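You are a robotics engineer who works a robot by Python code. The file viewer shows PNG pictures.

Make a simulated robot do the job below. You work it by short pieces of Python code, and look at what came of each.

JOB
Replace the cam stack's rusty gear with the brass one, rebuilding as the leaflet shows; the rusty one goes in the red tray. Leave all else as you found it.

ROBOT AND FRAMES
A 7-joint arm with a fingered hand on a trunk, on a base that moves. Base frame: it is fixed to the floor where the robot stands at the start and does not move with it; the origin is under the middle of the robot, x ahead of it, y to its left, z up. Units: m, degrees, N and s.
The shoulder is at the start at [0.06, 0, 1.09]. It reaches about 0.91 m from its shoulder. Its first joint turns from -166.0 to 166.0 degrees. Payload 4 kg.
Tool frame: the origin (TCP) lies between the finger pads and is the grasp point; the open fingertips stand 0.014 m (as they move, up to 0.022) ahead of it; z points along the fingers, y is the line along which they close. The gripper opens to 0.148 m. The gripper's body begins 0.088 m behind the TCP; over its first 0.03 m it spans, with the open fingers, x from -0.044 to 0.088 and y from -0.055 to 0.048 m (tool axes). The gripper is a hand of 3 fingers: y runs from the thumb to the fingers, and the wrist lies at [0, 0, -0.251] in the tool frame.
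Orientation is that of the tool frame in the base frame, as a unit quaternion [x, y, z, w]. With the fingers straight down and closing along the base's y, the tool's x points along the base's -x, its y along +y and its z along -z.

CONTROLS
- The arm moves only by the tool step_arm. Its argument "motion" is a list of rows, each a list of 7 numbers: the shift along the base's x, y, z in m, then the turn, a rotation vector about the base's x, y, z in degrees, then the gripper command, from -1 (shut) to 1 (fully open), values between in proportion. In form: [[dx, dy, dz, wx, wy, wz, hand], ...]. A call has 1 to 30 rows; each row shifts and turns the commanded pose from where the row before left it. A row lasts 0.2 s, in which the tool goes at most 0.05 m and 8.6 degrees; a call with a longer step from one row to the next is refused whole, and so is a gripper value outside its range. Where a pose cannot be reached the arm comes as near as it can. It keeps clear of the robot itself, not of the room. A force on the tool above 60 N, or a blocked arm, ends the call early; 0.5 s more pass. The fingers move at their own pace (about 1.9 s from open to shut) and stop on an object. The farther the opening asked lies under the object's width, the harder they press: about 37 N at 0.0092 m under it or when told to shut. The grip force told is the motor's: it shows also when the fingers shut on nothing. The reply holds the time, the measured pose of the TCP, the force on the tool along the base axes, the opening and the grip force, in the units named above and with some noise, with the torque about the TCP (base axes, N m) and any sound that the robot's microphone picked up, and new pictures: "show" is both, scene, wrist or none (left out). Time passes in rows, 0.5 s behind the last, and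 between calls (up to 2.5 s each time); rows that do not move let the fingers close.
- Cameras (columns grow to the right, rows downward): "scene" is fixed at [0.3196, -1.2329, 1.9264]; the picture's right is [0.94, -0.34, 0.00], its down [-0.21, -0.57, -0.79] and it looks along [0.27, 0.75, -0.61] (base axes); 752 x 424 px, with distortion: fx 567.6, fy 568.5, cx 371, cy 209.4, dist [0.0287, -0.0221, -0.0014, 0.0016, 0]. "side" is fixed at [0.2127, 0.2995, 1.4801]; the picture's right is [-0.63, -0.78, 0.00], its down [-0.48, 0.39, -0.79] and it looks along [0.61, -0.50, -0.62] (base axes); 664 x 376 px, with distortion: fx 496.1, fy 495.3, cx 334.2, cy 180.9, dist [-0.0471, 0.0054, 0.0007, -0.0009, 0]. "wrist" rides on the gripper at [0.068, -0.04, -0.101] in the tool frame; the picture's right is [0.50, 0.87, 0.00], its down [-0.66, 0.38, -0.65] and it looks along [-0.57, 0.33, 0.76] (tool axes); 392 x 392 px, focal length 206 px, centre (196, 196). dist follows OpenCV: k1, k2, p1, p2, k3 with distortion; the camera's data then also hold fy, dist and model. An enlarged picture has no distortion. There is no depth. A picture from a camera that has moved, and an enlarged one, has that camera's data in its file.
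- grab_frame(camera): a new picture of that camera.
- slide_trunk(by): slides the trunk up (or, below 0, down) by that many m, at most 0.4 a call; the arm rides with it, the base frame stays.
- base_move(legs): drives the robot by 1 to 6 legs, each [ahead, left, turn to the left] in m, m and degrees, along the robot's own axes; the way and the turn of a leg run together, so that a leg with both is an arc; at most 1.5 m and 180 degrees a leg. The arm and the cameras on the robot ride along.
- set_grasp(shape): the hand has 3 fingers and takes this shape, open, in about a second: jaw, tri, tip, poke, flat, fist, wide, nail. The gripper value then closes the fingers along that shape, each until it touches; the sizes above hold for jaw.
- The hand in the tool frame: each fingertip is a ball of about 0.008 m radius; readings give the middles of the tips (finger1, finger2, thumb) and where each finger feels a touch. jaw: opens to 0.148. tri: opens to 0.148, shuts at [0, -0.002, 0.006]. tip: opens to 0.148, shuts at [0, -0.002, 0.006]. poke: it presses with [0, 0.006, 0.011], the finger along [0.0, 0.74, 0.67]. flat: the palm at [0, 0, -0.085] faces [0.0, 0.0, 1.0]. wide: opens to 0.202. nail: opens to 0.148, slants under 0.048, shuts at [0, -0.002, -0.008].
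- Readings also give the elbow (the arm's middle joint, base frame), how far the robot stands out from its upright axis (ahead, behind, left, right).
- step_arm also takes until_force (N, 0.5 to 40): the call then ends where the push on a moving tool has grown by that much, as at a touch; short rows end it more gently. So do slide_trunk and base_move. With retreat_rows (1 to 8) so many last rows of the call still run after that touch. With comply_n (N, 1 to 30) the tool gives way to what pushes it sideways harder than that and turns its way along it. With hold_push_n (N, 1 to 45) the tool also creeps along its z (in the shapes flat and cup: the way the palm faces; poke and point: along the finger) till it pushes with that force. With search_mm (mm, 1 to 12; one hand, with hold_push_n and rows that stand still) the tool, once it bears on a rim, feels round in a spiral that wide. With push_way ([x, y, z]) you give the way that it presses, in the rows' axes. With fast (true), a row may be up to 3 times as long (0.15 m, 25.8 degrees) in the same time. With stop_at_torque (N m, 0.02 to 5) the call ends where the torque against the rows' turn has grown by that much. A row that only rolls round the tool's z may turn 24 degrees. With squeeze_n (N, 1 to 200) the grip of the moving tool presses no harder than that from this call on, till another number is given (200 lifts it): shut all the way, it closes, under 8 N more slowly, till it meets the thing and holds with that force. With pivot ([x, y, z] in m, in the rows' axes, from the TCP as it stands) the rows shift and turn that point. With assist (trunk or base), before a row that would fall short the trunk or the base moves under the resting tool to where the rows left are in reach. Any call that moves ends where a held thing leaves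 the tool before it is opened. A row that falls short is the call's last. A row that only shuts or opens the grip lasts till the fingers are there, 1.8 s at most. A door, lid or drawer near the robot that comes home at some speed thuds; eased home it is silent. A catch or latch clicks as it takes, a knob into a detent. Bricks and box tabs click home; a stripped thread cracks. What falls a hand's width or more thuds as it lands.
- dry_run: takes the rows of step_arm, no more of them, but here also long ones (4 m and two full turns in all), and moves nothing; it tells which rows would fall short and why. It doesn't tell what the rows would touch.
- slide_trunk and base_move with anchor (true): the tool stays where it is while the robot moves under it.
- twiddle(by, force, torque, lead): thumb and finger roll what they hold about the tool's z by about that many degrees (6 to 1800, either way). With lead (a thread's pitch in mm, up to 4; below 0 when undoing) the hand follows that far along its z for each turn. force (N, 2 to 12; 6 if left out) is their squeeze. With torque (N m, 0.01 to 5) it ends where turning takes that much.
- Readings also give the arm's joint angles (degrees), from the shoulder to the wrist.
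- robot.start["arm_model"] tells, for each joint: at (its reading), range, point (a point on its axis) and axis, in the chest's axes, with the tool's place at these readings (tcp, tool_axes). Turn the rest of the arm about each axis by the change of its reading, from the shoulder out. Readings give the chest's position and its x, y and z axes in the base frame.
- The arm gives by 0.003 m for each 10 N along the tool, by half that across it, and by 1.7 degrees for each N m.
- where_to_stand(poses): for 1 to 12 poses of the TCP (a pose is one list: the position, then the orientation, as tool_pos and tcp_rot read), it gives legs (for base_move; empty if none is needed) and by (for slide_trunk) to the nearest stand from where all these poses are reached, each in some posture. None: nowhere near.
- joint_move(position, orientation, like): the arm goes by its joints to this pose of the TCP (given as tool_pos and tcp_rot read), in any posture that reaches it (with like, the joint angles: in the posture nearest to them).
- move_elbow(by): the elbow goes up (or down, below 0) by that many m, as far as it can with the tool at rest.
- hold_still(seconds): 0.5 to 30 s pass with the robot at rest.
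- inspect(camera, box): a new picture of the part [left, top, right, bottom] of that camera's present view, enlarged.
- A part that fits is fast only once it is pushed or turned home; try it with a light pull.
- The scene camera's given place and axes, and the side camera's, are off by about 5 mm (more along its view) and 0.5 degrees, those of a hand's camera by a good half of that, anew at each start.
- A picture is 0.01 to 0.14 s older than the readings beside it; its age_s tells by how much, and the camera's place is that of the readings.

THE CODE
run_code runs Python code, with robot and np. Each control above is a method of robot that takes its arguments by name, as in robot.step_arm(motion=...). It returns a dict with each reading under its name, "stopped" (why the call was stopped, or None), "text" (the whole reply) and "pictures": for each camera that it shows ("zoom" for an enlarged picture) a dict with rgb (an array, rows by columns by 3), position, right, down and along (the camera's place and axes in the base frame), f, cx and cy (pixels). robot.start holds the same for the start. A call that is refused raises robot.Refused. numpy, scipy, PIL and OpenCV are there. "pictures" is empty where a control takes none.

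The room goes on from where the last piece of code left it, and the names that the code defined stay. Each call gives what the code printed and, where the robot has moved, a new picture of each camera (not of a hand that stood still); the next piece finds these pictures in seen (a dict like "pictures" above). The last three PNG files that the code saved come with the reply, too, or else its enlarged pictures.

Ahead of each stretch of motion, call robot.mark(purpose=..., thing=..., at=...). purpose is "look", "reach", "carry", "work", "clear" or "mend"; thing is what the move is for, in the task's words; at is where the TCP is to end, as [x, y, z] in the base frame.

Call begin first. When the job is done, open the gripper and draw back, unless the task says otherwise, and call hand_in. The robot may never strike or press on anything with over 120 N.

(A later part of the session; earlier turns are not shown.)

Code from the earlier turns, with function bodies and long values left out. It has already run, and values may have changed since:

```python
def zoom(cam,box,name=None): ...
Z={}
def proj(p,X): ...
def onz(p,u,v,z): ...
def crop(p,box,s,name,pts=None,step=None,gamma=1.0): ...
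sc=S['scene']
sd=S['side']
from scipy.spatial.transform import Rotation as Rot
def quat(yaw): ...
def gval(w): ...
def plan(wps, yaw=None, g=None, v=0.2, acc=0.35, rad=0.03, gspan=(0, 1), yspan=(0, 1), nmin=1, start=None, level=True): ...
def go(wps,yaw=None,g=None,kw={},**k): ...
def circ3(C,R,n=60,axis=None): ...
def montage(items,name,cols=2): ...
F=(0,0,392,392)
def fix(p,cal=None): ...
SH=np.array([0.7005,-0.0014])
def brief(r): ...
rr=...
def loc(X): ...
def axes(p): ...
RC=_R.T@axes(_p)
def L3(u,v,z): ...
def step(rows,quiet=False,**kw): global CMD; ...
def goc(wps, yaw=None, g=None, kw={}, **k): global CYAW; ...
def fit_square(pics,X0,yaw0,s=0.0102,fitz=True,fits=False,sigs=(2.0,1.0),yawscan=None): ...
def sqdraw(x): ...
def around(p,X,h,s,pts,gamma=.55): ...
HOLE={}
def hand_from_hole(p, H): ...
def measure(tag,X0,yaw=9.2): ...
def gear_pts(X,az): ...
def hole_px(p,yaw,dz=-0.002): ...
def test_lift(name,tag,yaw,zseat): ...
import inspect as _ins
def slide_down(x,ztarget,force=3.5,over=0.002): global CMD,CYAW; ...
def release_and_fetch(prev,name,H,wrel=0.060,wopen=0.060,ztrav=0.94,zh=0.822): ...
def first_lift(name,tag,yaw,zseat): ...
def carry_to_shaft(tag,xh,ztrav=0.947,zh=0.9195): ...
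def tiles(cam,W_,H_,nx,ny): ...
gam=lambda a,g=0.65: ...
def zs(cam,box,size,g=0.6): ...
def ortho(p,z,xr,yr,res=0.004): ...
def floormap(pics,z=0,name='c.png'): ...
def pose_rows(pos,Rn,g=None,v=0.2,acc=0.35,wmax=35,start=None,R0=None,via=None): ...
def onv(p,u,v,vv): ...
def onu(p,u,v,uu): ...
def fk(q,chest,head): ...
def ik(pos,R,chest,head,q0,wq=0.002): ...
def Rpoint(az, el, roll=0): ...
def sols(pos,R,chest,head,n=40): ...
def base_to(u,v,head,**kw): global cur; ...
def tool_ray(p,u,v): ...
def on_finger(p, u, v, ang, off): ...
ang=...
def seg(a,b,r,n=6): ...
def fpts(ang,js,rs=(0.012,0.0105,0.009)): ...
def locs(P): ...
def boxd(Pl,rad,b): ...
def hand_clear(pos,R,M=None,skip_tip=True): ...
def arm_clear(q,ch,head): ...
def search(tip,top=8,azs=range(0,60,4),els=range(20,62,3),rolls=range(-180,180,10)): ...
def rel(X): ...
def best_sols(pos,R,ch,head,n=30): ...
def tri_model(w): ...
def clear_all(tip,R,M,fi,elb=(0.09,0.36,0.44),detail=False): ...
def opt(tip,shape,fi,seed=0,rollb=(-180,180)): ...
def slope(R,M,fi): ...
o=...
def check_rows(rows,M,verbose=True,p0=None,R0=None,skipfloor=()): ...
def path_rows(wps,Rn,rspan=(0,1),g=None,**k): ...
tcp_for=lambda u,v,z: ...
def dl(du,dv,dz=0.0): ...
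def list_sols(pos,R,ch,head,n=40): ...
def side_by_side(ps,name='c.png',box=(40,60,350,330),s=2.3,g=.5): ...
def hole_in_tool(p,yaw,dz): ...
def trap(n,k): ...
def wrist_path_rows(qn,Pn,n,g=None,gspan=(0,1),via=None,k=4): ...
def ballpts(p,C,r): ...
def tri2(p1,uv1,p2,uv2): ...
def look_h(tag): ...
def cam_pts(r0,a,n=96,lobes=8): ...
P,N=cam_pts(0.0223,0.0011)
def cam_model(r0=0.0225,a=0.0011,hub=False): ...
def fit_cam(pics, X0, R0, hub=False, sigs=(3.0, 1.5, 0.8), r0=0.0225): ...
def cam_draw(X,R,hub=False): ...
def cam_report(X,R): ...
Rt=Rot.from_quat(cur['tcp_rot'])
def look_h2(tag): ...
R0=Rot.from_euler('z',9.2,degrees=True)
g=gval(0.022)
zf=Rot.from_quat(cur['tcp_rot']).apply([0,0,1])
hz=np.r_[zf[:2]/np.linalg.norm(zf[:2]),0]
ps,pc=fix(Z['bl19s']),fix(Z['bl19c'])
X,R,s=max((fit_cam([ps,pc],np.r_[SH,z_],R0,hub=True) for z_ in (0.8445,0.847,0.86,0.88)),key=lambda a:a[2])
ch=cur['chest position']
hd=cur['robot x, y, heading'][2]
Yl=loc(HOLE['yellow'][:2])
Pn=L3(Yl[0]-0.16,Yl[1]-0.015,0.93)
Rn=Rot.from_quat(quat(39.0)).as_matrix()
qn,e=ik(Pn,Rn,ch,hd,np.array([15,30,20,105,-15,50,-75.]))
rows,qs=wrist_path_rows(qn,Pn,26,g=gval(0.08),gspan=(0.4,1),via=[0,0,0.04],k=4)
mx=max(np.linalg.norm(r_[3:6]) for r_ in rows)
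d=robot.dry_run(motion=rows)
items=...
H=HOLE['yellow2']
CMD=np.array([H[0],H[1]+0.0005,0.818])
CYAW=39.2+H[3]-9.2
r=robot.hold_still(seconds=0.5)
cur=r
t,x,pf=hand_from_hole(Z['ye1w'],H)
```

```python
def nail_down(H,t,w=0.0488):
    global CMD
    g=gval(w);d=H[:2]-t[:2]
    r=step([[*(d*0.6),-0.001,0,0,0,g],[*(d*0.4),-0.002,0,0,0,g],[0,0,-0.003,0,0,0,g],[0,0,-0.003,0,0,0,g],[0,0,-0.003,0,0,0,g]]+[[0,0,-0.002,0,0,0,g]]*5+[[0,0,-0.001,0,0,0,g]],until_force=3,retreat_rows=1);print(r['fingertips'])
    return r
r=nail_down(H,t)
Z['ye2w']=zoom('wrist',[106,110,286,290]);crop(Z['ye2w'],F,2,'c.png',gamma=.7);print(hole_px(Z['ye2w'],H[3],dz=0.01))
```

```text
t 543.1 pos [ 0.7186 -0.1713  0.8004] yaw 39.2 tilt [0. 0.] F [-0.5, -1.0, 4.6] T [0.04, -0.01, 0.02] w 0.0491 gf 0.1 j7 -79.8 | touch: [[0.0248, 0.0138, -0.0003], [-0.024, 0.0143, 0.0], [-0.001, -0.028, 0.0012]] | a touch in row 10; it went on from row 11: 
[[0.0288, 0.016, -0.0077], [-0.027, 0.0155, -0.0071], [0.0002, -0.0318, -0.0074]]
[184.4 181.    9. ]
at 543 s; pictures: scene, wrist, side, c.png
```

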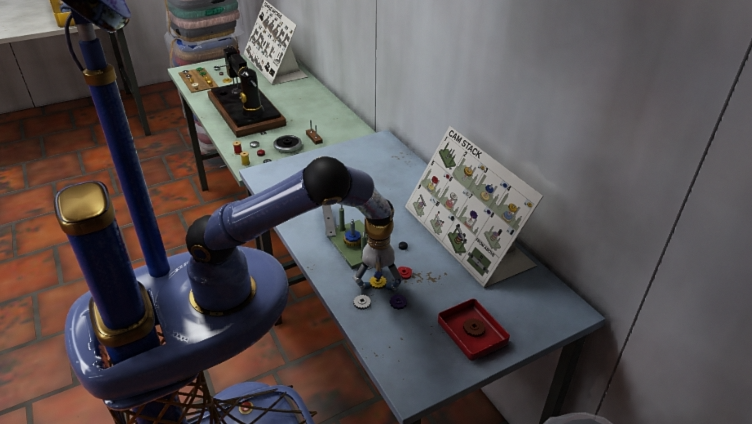

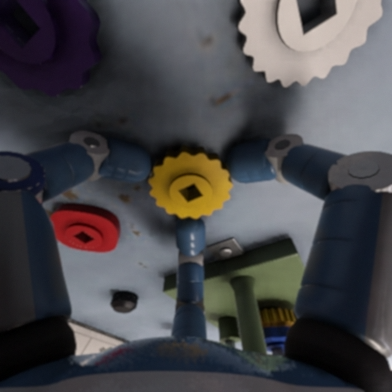

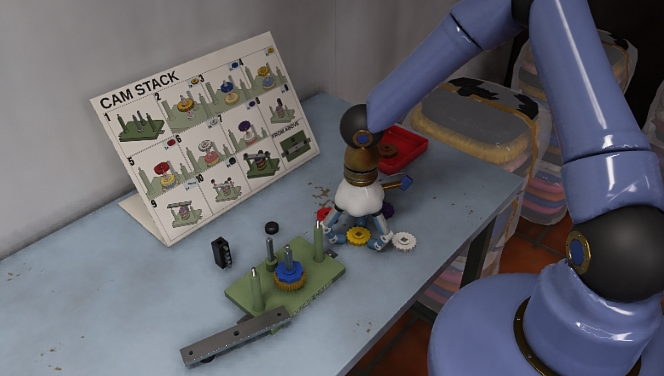

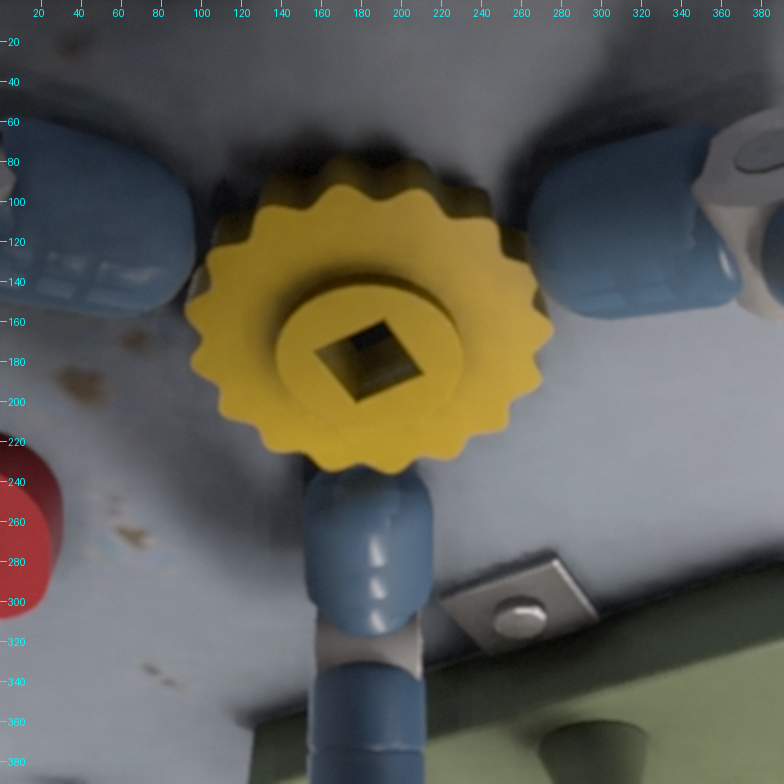

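```python
WB=[106,110,286,290]
def nail_close(yaw):
    r=step([[0,0,0,0,0,0,-1]]*5,squeeze_n=4,hold_push_n=7);print(r['fingertips'])
    r=step([[0,0,0,0,0,0,-1]]*3,squeeze_n=9);print(r['fingertips'])
    a=hole_px(zoom('wrist',WB),yaw,dz=0.011);print(a);return a
a=nail_close(H[3])
robot.mark(purpose="carry",thing="yellow cam",at=[*SH,0.847])
r=step([[0,0,d,0,0,0,-1] for d in (0.002,0.004,0.006,0.006,0.003)]);print(r['fingertips'])
Z['ye3w']=zoom('wrist',WB);print(hole_px(Z['ye3w'],H[3],dz=0.011));crop(Z['ye3w'],F,2,'c.png',gamma=.7)
X=H[:3]+[0,0,0.018]
u,v=proj(fix(sd),X);Z['ye3s']=zoom('side',[int(u)-55,int(v)-31,int(u)+55,int(v)+31]);u,v=proj(fix(sc),X);Z['ye3c']=zoom('scene',[int(u)-47,int(v)-27,int(u)+48,int(v)+27])
ps,pc=fix(Z['ye3s']),fix(Z['ye3c']);xy=max((fit_square([ps,pc],X+[0,0,dz],H[3],s=0.01035,sigs=(3.0,1.5,0.8)) for dz in (-.002,0,.002)),key=lambda a:a[1]);print(xy)
montage([around(ps,xy[0][:3],150,3,sqdraw(xy[0])),around(pc,xy[0][:3],112,4,sqdraw(xy[0]))],'a.png')
```

```text
t 544.8 pos [ 0.7179 -0.1719  0.7986] yaw 39.2 tilt [ 0.15 -0.07] F [-0.6, 0.69, 5.2] T [0.0, -0.03, 0.0] w 0.0428 gf 4.0 j7 -79.5 | touch: [[0.0206, 0.012, -0.0055], [-0.0209, 0.0124, -0.0051], [0.0, -0.0271, -0.0048]]
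[[0.025, 0.0144, -0.009], [-0.0247, 0.015, -0.0083], [0.0006, -0.0298, -0.0077]]
t 545.5 pos [ 0.7182 -0.1723  0.7983] yaw 39.2 tilt [ 0.08 -0.22] F [-0.3, 0.1, 5.41] T [-0.13, -0.04, 0.03] w 0.0428 gf 8.9 j7 -79.4 | touch: [[0.0197, 0.013, -0.0072], [-0.02, 0.0109, -0.0084], [0.0001, -0.0258, -0.0054]]
[[0.025, 0.0144, -0.009], [-0.0251, 0.0138, -0.009], [0.0003, -0.0296, -0.0085]]
[177.6 185.9   7.8]
t 546.9 pos [ 0.7208 -0.1714  0.8173] yaw 39.0 tilt [ 0.04 -0.11] F [-0.6, 0.4, -0.1] T [0.04, -0.04, 0.04] w 0.0426 gf 8.8 j7 -81.5 | touch: [[0.0195, 0.0114, -0.0086], [-0.0207, 0.0101, -0.0087], [-0.0007, -0.0243, -0.0076]]
[[0.025, 0.0131, -0.0091], [-0.0251, 0.0138, -0.009], [0.0002, -0.0299, -0.0083]]
[176.6 184.9   7.2]
(array([ 0.7209, -0.1725,  0.8291,  6.8763,  0.0103]), np.float64(4.047915458679199))
at 547 s; pictures: scene, wrist, side, c.png, a.png
```

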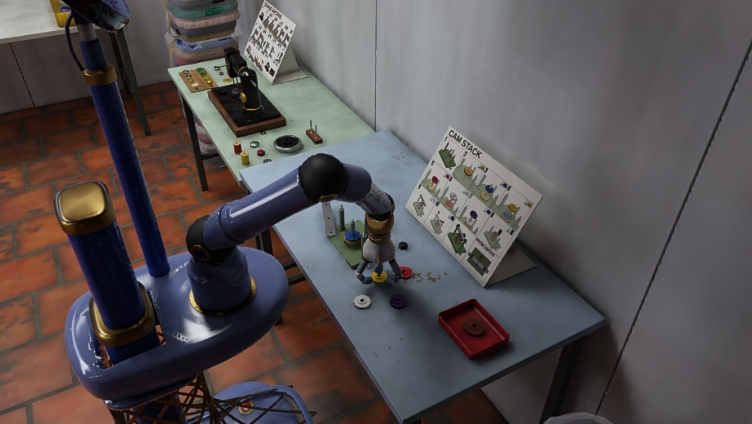

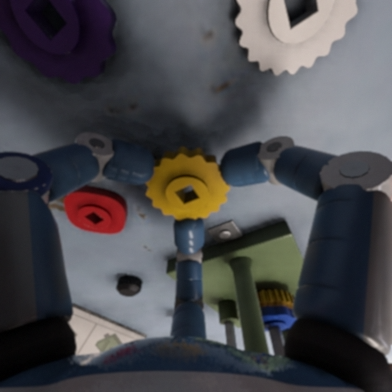

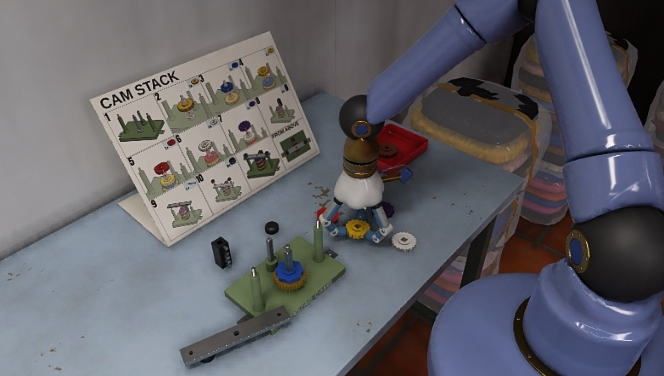

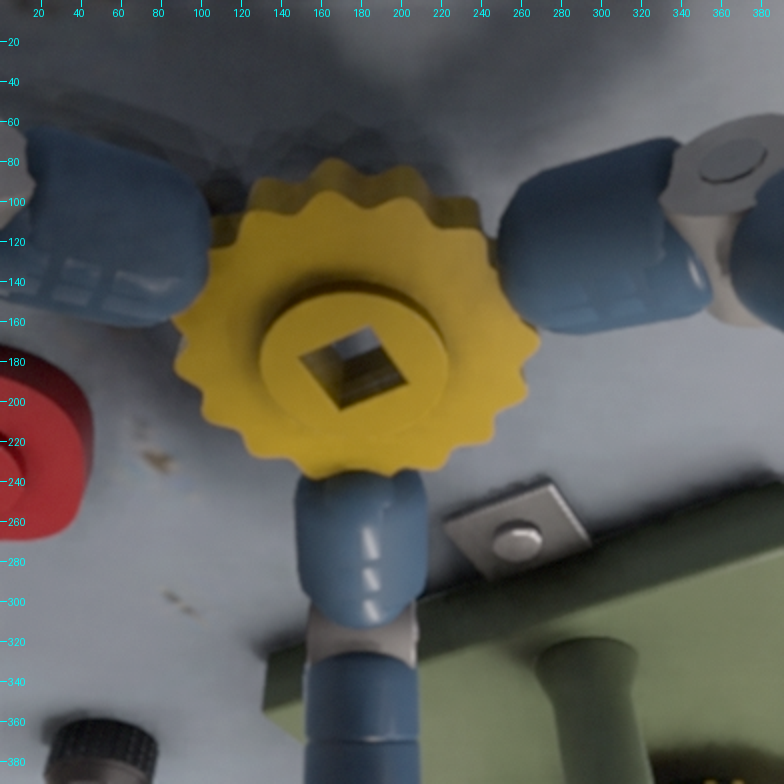

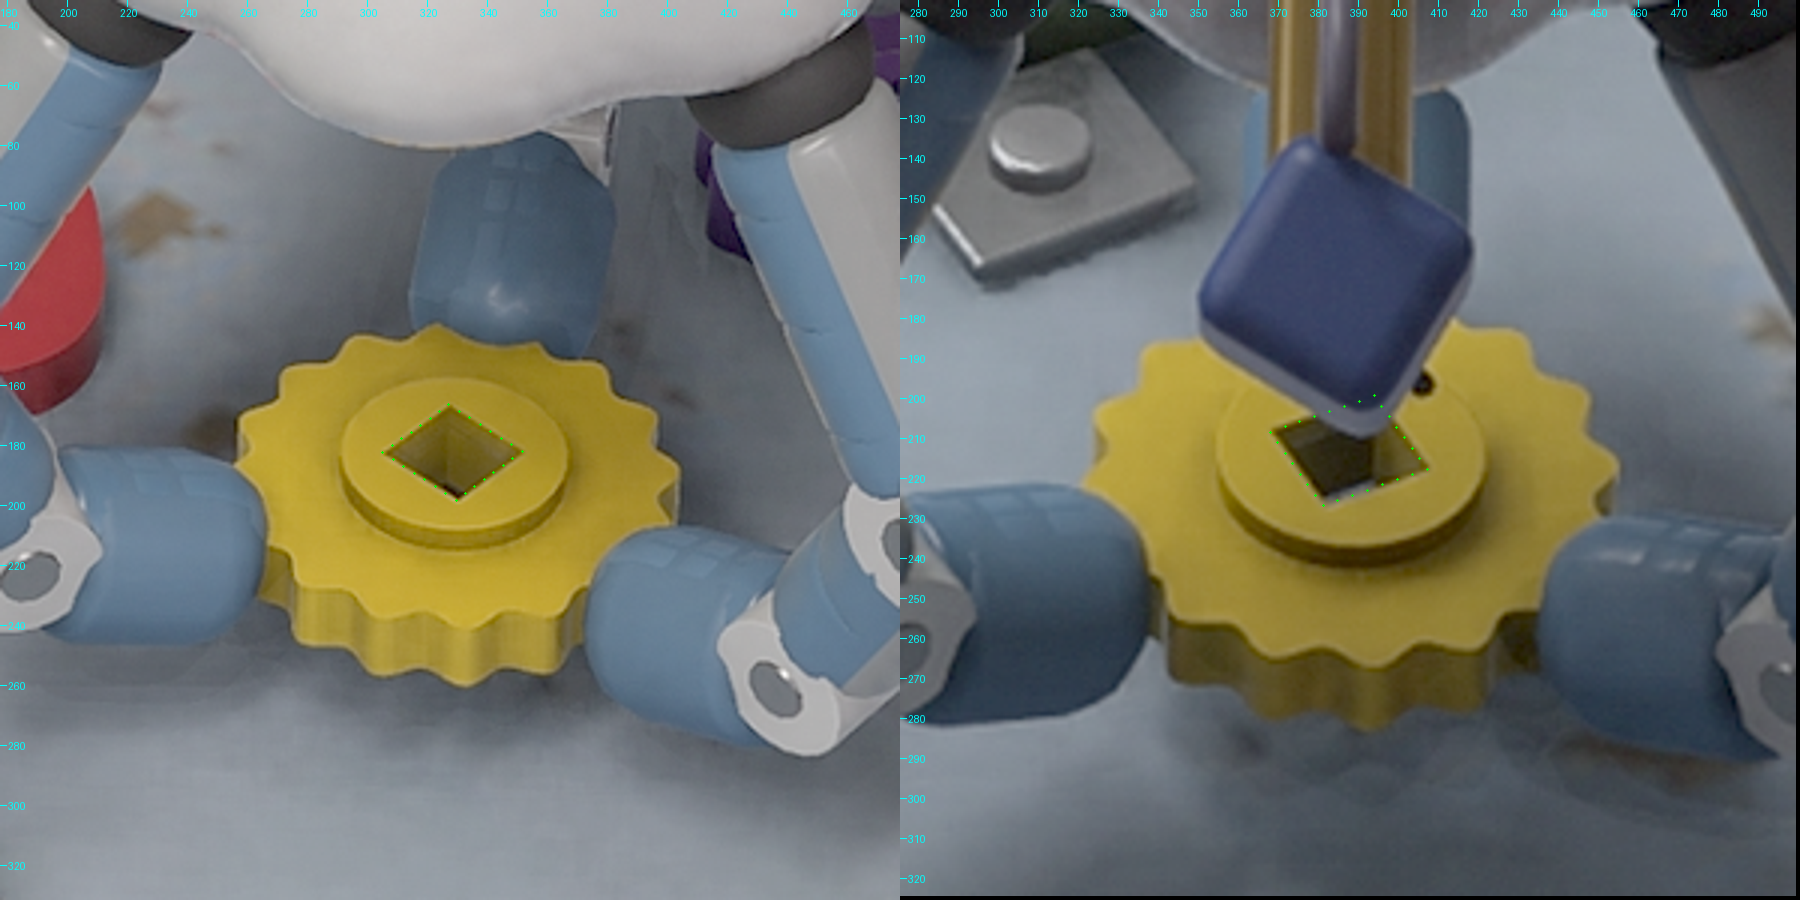

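```python
b=hole_px(Z['ye3w'],7,dz=0.011);off=xy[0][:3]-np.array(cur['tool_pos']);CMD=np.array(cur['tool_pos']);print(off)
r=goc([CMD+[0,0,0.04]],v=0.1,acc=0.22);c=hole_px(zoom('wrist',WB),7,dz=0.011);print(b,c)
def carry_nail(tag,off,hy,ztrav=0.928,zh=0.9195):
    dy=9.2-hy;o=Rot.from_euler('z',dy,degrees=True).apply(off);xy_=SH-o[:2]
    r=goc([[CMD[0],CMD[1],ztrav],[*xy_,ztrav],[*xy_,zh-o[2]]],CYAW+dy,rad=0.025,v=0.11,acc=0.2,yspan=(0.2,0.75));print(r['fingertips'])
    print('px',hole_px(zoom('wrist',WB),9.2,dz=0.011))
    return measure(tag,np.r_[SH,zh])
if abs(c[1]-b[1])<0.8:
    x,xw=carry_nail('ye4',off,7.0)
```

```text
[ 0.0001 -0.0011  0.0118]
t 548.4 pos [ 0.7191 -0.1713  0.8577] yaw 39.0 tilt [ 0.18 -0.18] F [-0.4, 0.8, -0.8] T [0.03, -0.01, 0.02] w 0.0423 gf 8.2 j7 -85.4 | touch: [[0.0205, 0.0106, -0.0095], [-0.0217, 0.0097, -0.0082], [-0.0001, -0.0234, -0.0091]]
[176.6 184.8   7.2] [176.8 185.2   8.8]
t 552.3 pos [ 0.6984 -0.0008  0.9094] yaw 41.2 tilt [0.11 0.04] F [-0.6, 0.6, 0.3] T [-0.03, 0.03, 0.04] w 0.0423 gf 9.1 j7 -70.4 | touch: [[0.0196, 0.0112, -0.0098], [-0.0213, 0.0098, -0.0097], [-0.0003, -0.0245, -0.0093]]
[[0.025, 0.0131, -0.0091], [-0.0259, 0.013, -0.0083], [-0.0003, -0.0296, -0.0073]]
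px [176.4 185.4  10. ]
hole [-0.0007 -0.0005  0.9195] yaw 10.0 score 4.42
wrist yaw 9.7 offset [ 0.     -0.0007]
at 552 s; pictures: scene, wrist, side, a.png, c.png
```

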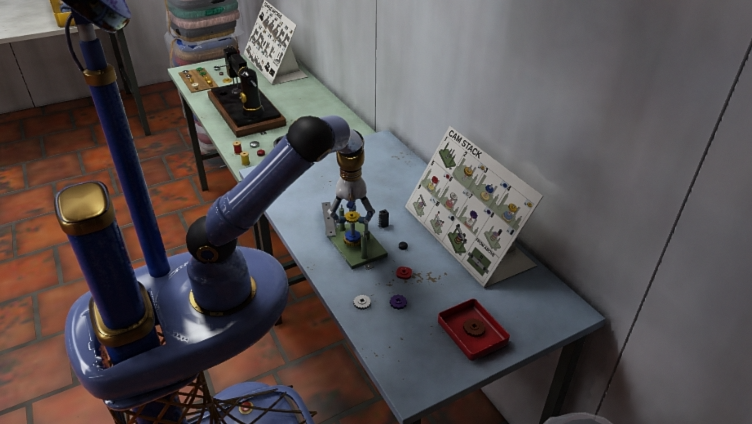

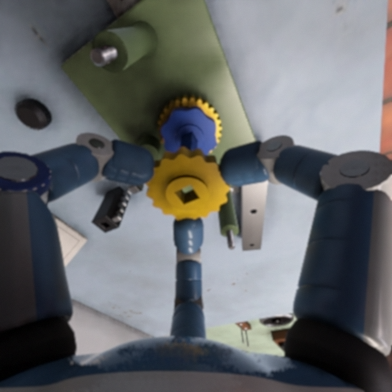

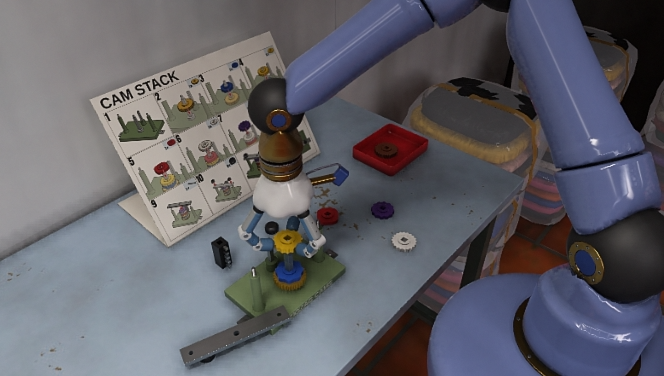

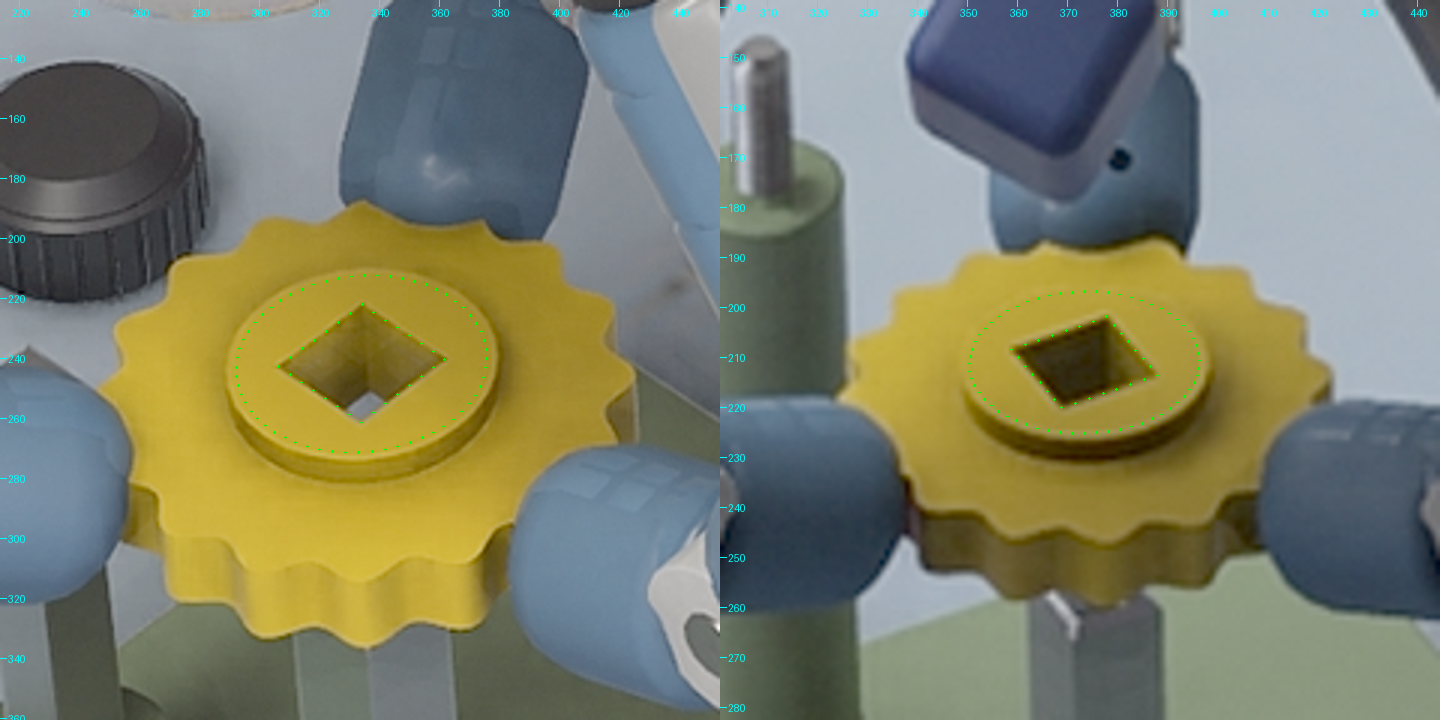

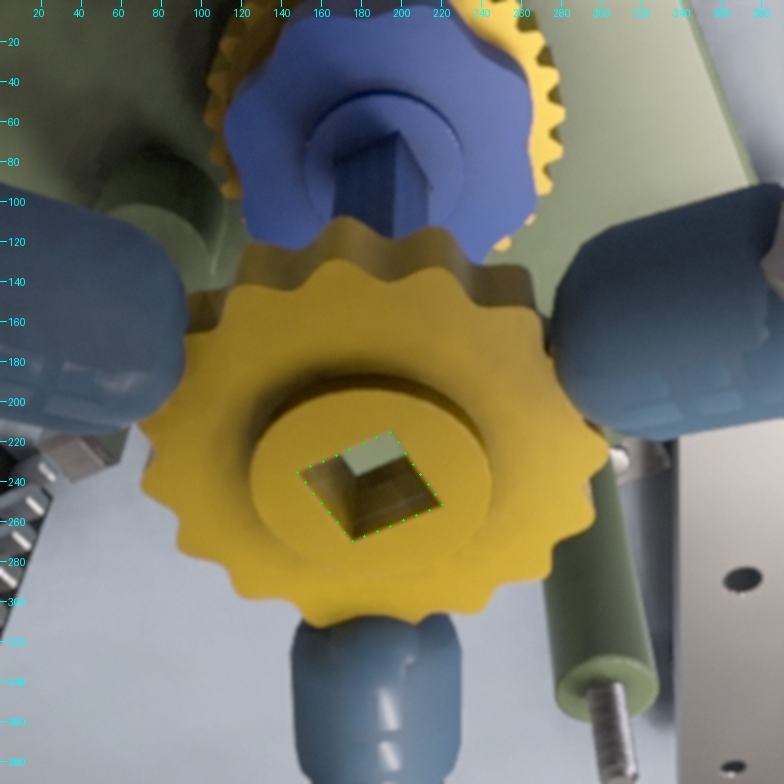

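```python
def seat(x,ztop,tag):
    r=slide_down(x,CMD[2]-(x[2]-ztop),force=3.5,over=0.0025)
    Z[tag+'s']=zoom('side',[235,220,345,282]);Z[tag+'c']=zoom('scene',[305,200,400,254]);ps,pc=fix(Z[tag+'s']),fix(Z[tag+'c'])
    P_=np.vstack([circ3(np.r_[SH,ztop],0.012),circ3(np.r_[SH,ztop-0.0025],0.0236)])
    montage([around(ps,np.r_[SH,ztop],120,3,P_),around(pc,np.r_[SH,ztop],90,4,P_)],'a.png');return r
r=seat(x,0.858,'ye5')
```

```text
t 555.9 pos [0.6994 0.0014 0.8467] yaw 40.6 tilt [-0.03 -0.25] F [0.3, -0.2, 0.5] T [0.0, 0.03, 0.0] w 0.0419 gf 9.1 j7 -64.9 STOP stopped in row 14: the force on the tool changed by as much as was asked; the commanded pose now lies on the row's line, as far along as the tool got | touch: [[0.0195, 0.011, -0.0091], [-0.0203, 0.0101, -0.0076], [0.0, -0.0244, -0.0092]]
[[0.0256, 0.0135, -0.009], [-0.0262, 0.013, -0.0087], [-0.0007, -0.0299, -0.0082]]
at 556 s; pictures: scene, wrist, side, a.png
```

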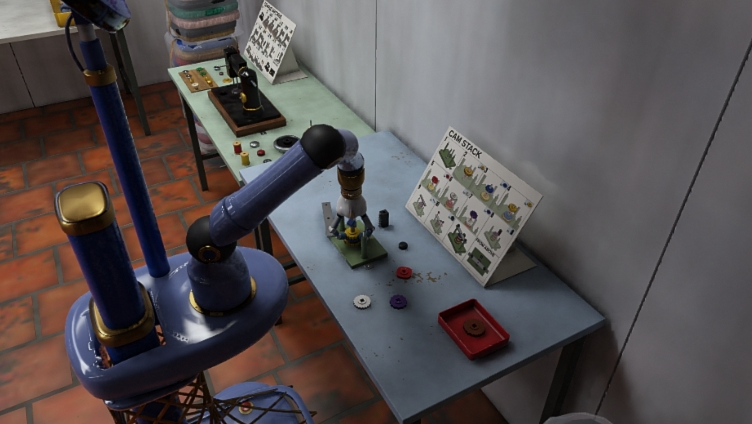

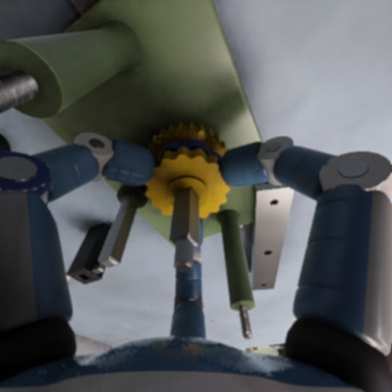

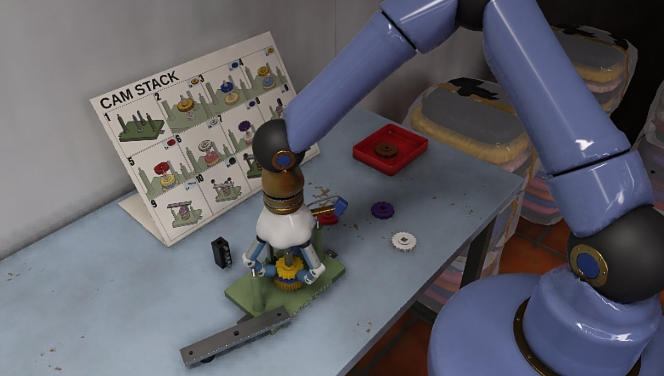

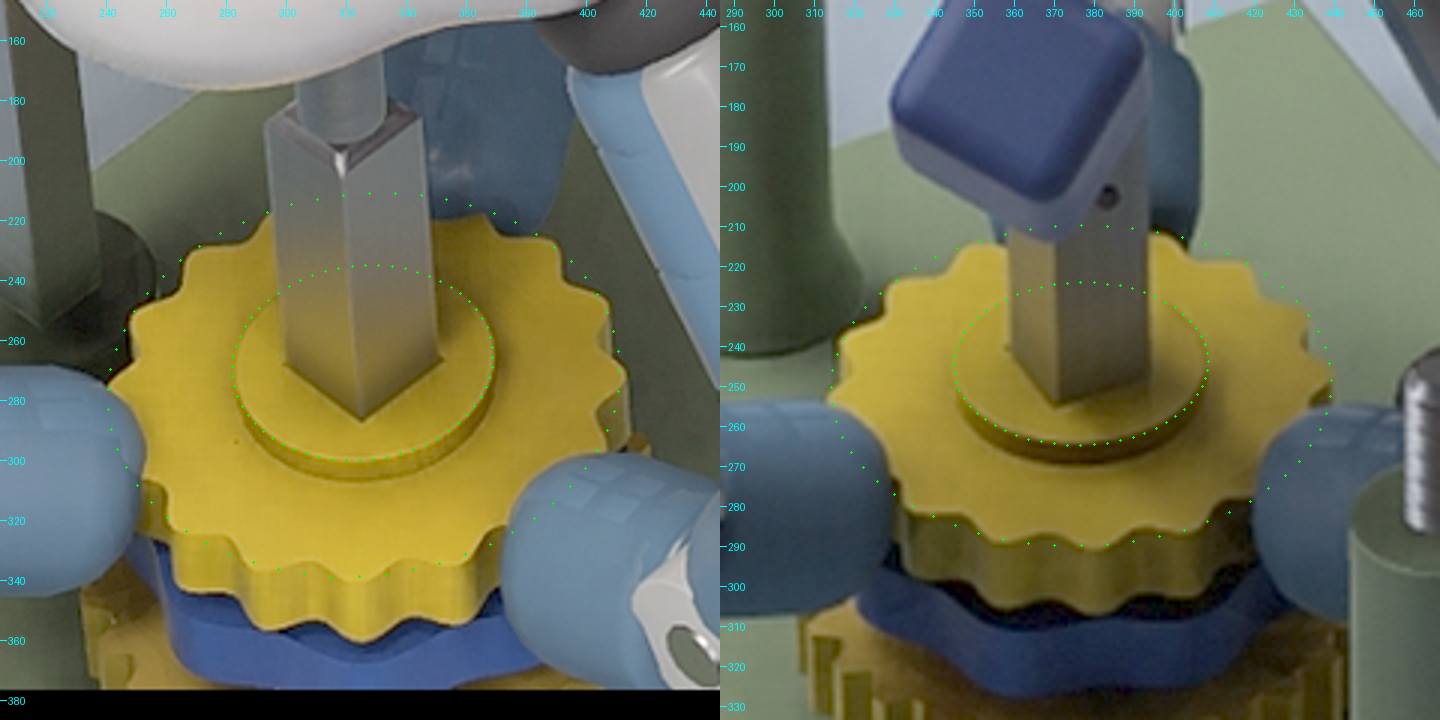

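```python
p=robot.grab_frame(camera='scene')['pictures']['scene'];q=robot.grab_frame(camera='side')['pictures']['side']
from PIL import Image
Image.fromarray(p['rgb']).resize((1504,848)).save('a.png');Image.fromarray(q['rgb']).resize((1328,752)).save('b.png')
print([k for k in Z.keys()][-30:])
```

```text
['bl12c', 'bl12w', 'bl13s', 'bl13c', 'bl13w', 'bl14s', 'bl14c', 'bl14w', 'bl15s', 'bl15c', 'bl15w', 'bl16w', 'bl17s', 'bl17c', 'bl17w', 'bl18s', 'bl18c', 'bl18w', 'bl19s', 'bl19c', 'ye1w', 'ye2w', 'ye3w', 'ye3s', 'ye3c', 'ye4s', 'ye4c', 'ye4w', 'ye5s', 'ye5c']
at 556 s; pictures: a.png, b.png
```

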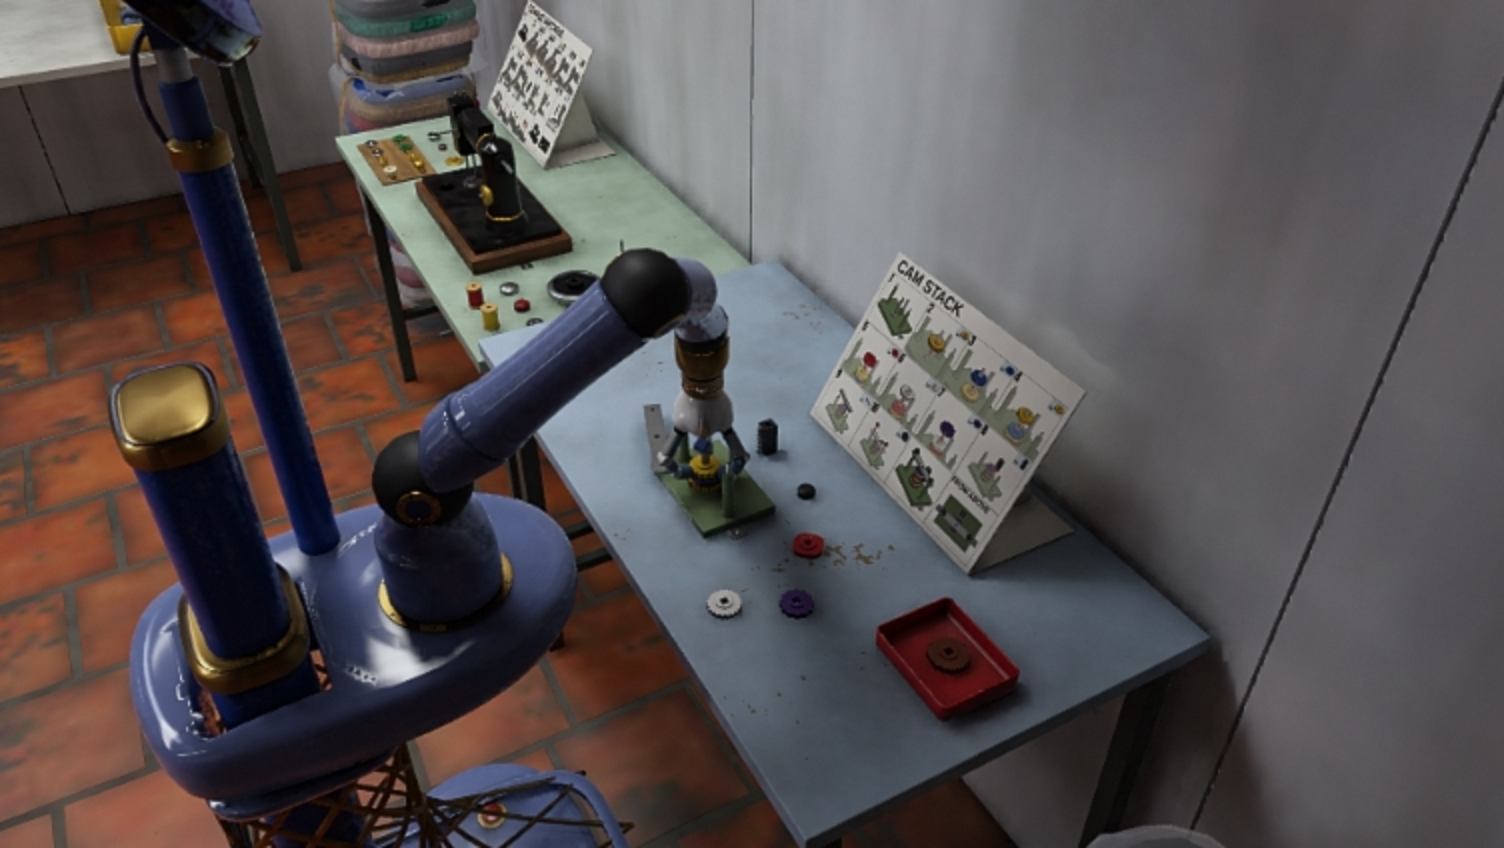

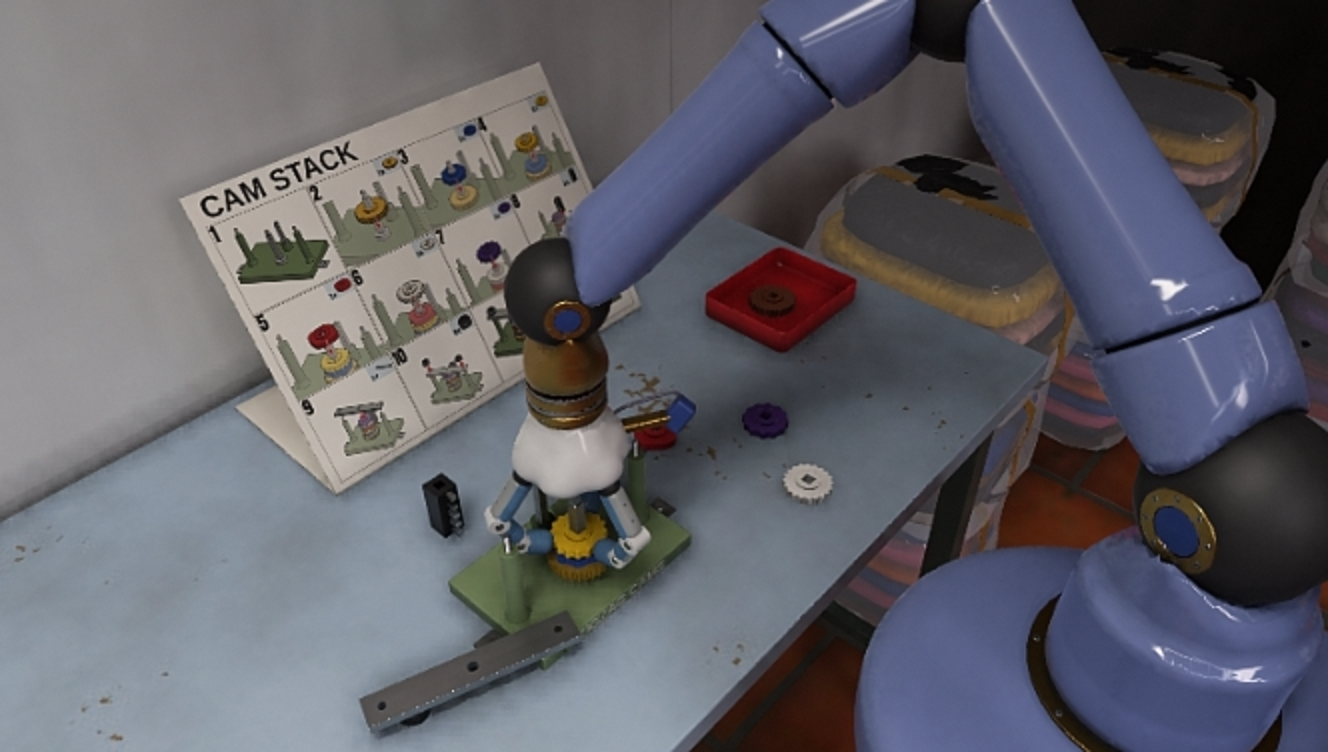

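```python
H=HOLE['red2']
release_and_fetch('yellow cam','red cam',H,wrel=0.052,wopen=0.052,ztrav=0.93,zh=0.818)
Z['re1w']=zoom('wrist',[121,108,261,248]);t,x,pf=hand_from_hole(Z['re1w'],H)
print('true tcp',t,'hole',H,'reading',cur['tool_pos'],x)
crop(pf,F,2,'c.png',gamma=.7,pts=proj(pf,sqdraw(x)))
Z['re1s']=zoom('side',[235,220,345,282]);Image.fromarray(Z['re1s']['rgb']).save('a.png')
```

```text
released 0.0503 [0.4, -0.3, 0.1] None
t 560.2 pos [ 0.7986 -0.1629  0.8178] yaw 40.1 tilt [-0.15  0.07] F [-0.7, -0.2, 0.6] T [-0.04, -0.01, 0.0] w 0.0506 gf 0.0 j7 -90.6
[[0.029, 0.0181, -0.0068], [-0.0282, 0.0167, -0.0058], [0.0004, -0.0342, -0.0056]]
true tcp [ 0.7978 -0.1637  0.8171] hole [ 0.8003 -0.1621  0.8109 10.1483  0.0103] reading [0.7986, -0.1629, 0.8178] [ 0.8011 -0.1603  0.8109 10.0892  0.0103]
at 560 s; pictures: scene, wrist, side, c.png, a.png
```

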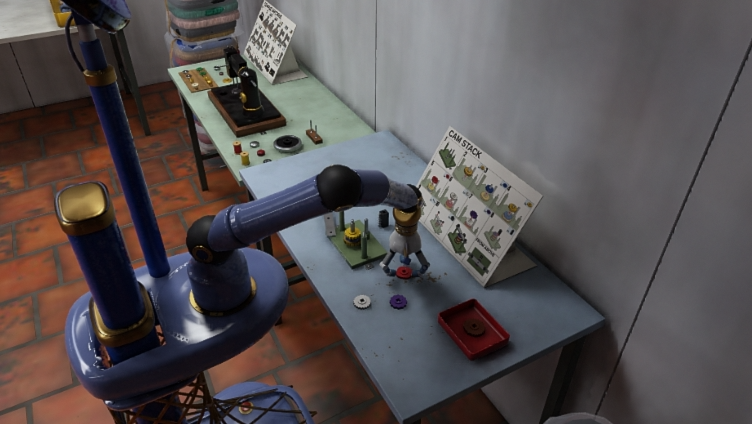

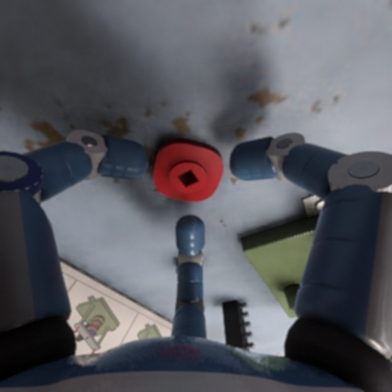

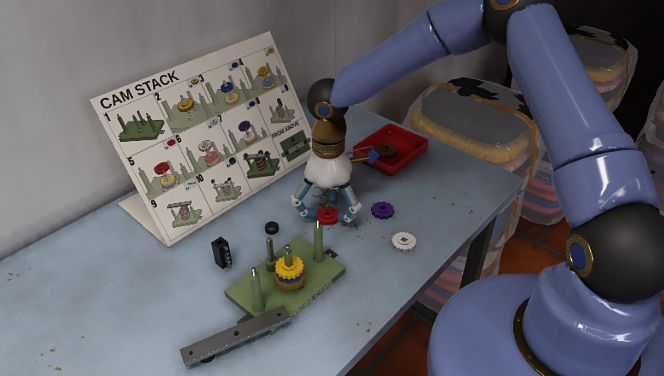

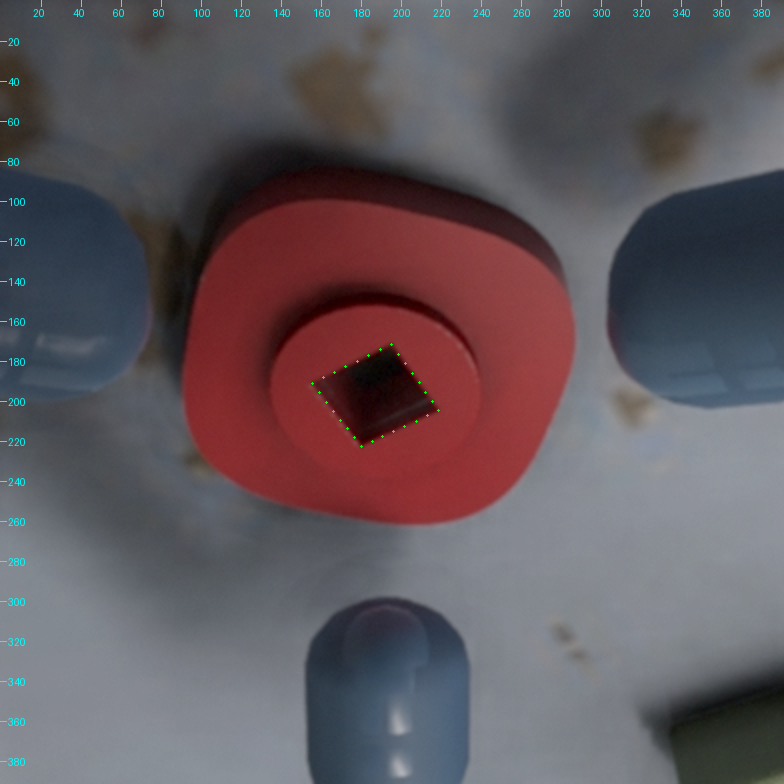

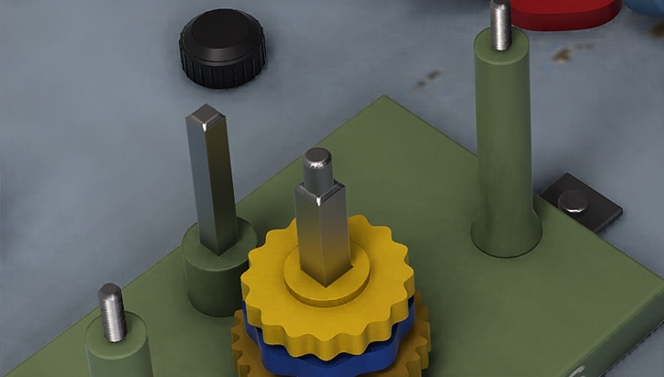

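```python
import cv2
img=pf['rgb'].astype(float)
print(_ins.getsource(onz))
# top face outline by colour
R_=img[...,0];Gc=img[...,1]
m=((R_-Gc)>55).astype(np.uint8)
cs,_=cv2.findContours(m,cv2.RETR_EXTERNAL,cv2.CHAIN_APPROX_NONE);c=max(cs,key=len)[:,0,:]
P=np.array([onz(pf,uv,0.8085) for uv in c[::6]])
Rt=axes(pf)@RC.T
d=(P-x[:3])@Rt
ang=np.degrees(np.arctan2(d[:,1],d[:,0]));rr=np.hypot(d[:,0],d[:,1])
o=np.argsort(ang)
for a_,r_ in zip(ang[o][::2],rr[o][::2]): print(round(a_),round(r_*1000,1),end=' | ')
```

```text
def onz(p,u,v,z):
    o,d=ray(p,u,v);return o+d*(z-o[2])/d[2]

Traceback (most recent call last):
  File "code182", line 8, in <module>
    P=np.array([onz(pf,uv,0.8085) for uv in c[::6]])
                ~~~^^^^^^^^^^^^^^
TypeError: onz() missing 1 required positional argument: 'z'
at 560 s; pictures: none, as the robot has not moved
```

```python
P=np.array([onz(pf,uv[0],uv[1],0.8085) for uv in c[::6]])
Rt=axes(pf)@RC.T
d=(P-x[:3])@Rt
ang=np.degrees(np.arctan2(d[:,1],d[:,0]));rr=np.hypot(d[:,0],d[:,1])
o=np.argsort(ang)
for a_,r_ in zip(ang[o][::2],rr[o][::2]): print(round(a_),round(r_*1000,1),end=' | ')
```

```text
-178 21.0 | -170 21.6 | -162 22.4 | -153 23.0 | -143 23.2 | -134 22.7 | -125 22.2 | -116 21.7 | -107 21.3 | -98 21.2 | -90 21.8 | -82 22.4 | -74 23.1 | -65 23.3 | -59 23.2 | -52 23.6 | -46 23.0 | -42 22.6 | -36 22.4 | -29 22.1 | -23 21.8 | -16 21.6 | -10 21.6 | -3 22.0 | 4 22.5 | 11 23.1 | 19 23.5 | 27 23.6 | 35 23.5 | 43 22.8 | 51 22.2 | 59 21.5 | 69 20.8 | 79 20.8 | 89 21.4 | 100 21.9 | 111 22.7 | 120 22.6 | 128 22.5 | 136 21.9 | 144 21.4 | 152 20.6 | 161 19.9 | 169 20.0 | 178 20.6 |
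at 560 s; pictures: none, as the robot has not moved
```

```python
robot.mark(purpose="reach",thing="red cam",at=[H[0],H[1],0.800])
nail_down(H,t)
a0=nail_close(H[3])
crop(fix(zoom('wrist',WB)),F,2,'c.png',gamma=.7)
```

```text
t 563.1 pos [ 0.8006 -0.1597  0.8015] yaw 40.1 tilt [-0.04  0.11] F [-0.4, -0.1, 3.1] T [-0.01, 0.04, -0.03] w 0.0495 gf 0.1 j7 -89.8 | touch: [[0.024, 0.0145, 0.0019], None, [-0.0003, -0.0283, 0.0006]] | a touch in row 9; it went on from row 11: 
[[0.0278, 0.0159, -0.0077], [-0.028, 0.0164, -0.0087], [0.0004, -0.0318, -0.0067]]
t 564.7 pos [ 0.8012 -0.1605  0.7991] yaw 40.1 tilt [0. 0.] F [-0.61, -0.14, 5.52] T [-0.04, 0.01, 0.03] w 0.0457 gf 3.9 j7 -89.7 | touch: [[0.0207, 0.0114, -0.005], [-0.0196, 0.0105, -0.0057], [0.0003, -0.0263, -0.0044]]
[[0.0249, 0.013, -0.0091], [-0.0252, 0.014, -0.0092], [0.001, -0.031, -0.0076]]
t 565.4 pos [ 0.8015 -0.1608  0.799 ] yaw 40.1 tilt [0.22 0.08] F [-0.35, -0.33, 6.2] T [-0.08, -0.04, -0.05] w 0.0423 gf 9.0 j7 -89.6 | touch: [[0.0204, 0.0115, -0.007], [-0.0198, 0.0104, -0.0081], [0.0002, -0.0258, -0.005]]
[[0.0249, 0.013, -0.0091], [-0.0252, 0.014, -0.0092], [0.0, -0.0304, -0.0088]]
[177.  184.   10.4]
at 565 s; pictures: scene, wrist, side, c.png
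```

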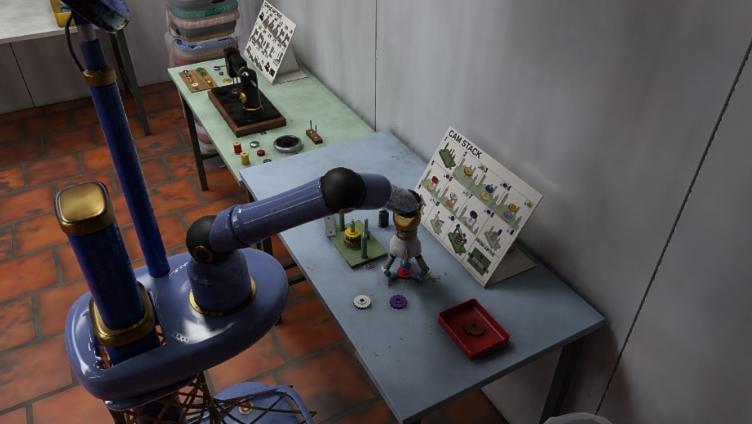

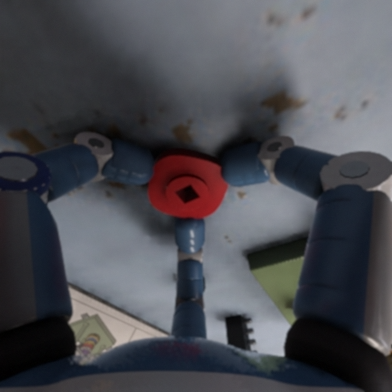

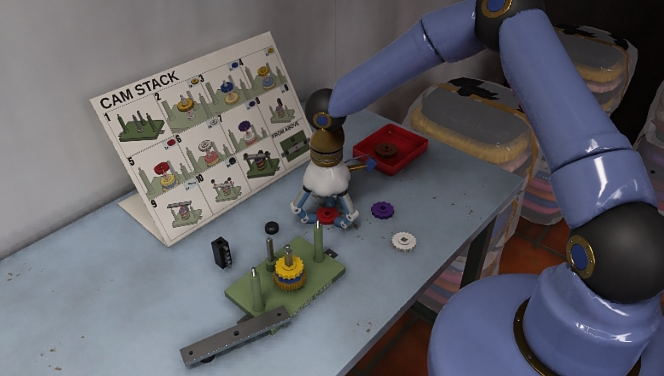

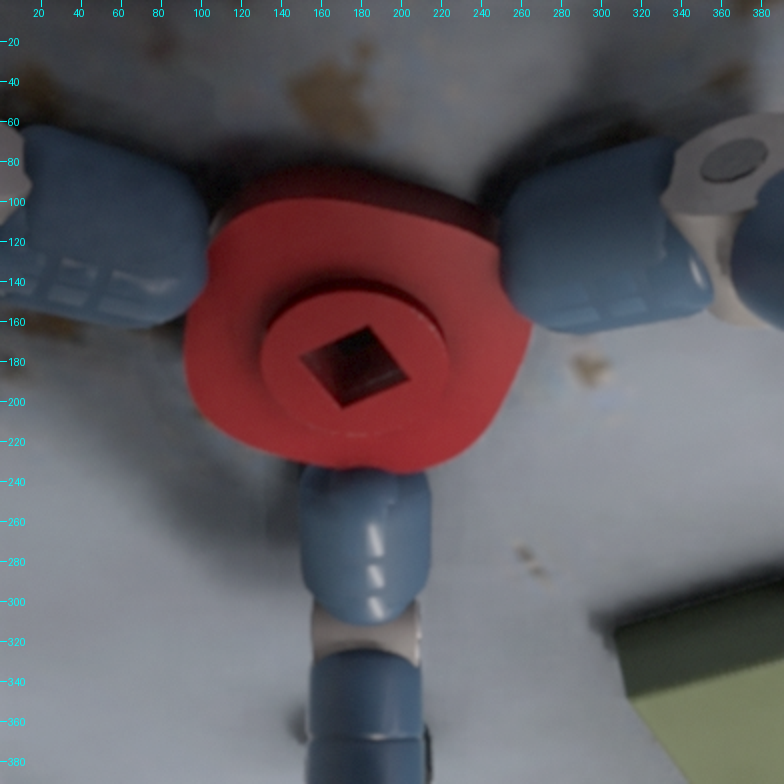

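```python
robot.mark(purpose="carry",thing="red cam",at=[SH[0],SH[1],0.858])
r=step([[0,0,d,0,0,0,-1] for d in (0.002,0.004,0.006,0.006,0.003)]);print(r['fingertips'])
Z['re2w']=zoom('wrist',WB);print(a0,hole_px(Z['re2w'],H[3],dz=0.011))
crop(fix(Z['re2w']),F,2,'c.png',gamma=.7)
print(hole_in_tool(Z['re2w'],H[3],0.011), hole_in_tool(Z['ye3w'],9.2,0.011))
```

```text
t 566.7 pos [ 0.8009 -0.1599  0.8173] yaw 40.1 tilt [-0.04  0.11] F [-0.2, 0.3, -0.4] T [0.0, -0.03, 0.0] w 0.0414 gf 8.8 j7 -90.6 | touch: [[0.0198, 0.01, -0.0075], [-0.0202, 0.0105, -0.0089], [-0.0001, -0.0252, -0.0084]]
[[0.0244, 0.0142, -0.0084], [-0.0252, 0.014, -0.0092], [0.0, -0.0304, -0.0088]]
[177.  184.   10.4] [176.1 182.3   9.7]
(array([-0.001 , -0.0016, -0.011 ]), np.float64(9.733269890192913)) (array([-0.0017, -0.001 , -0.011 ]), np.float64(7.166126110315353))
at 567 s; pictures: scene, wrist, side, c.png
```

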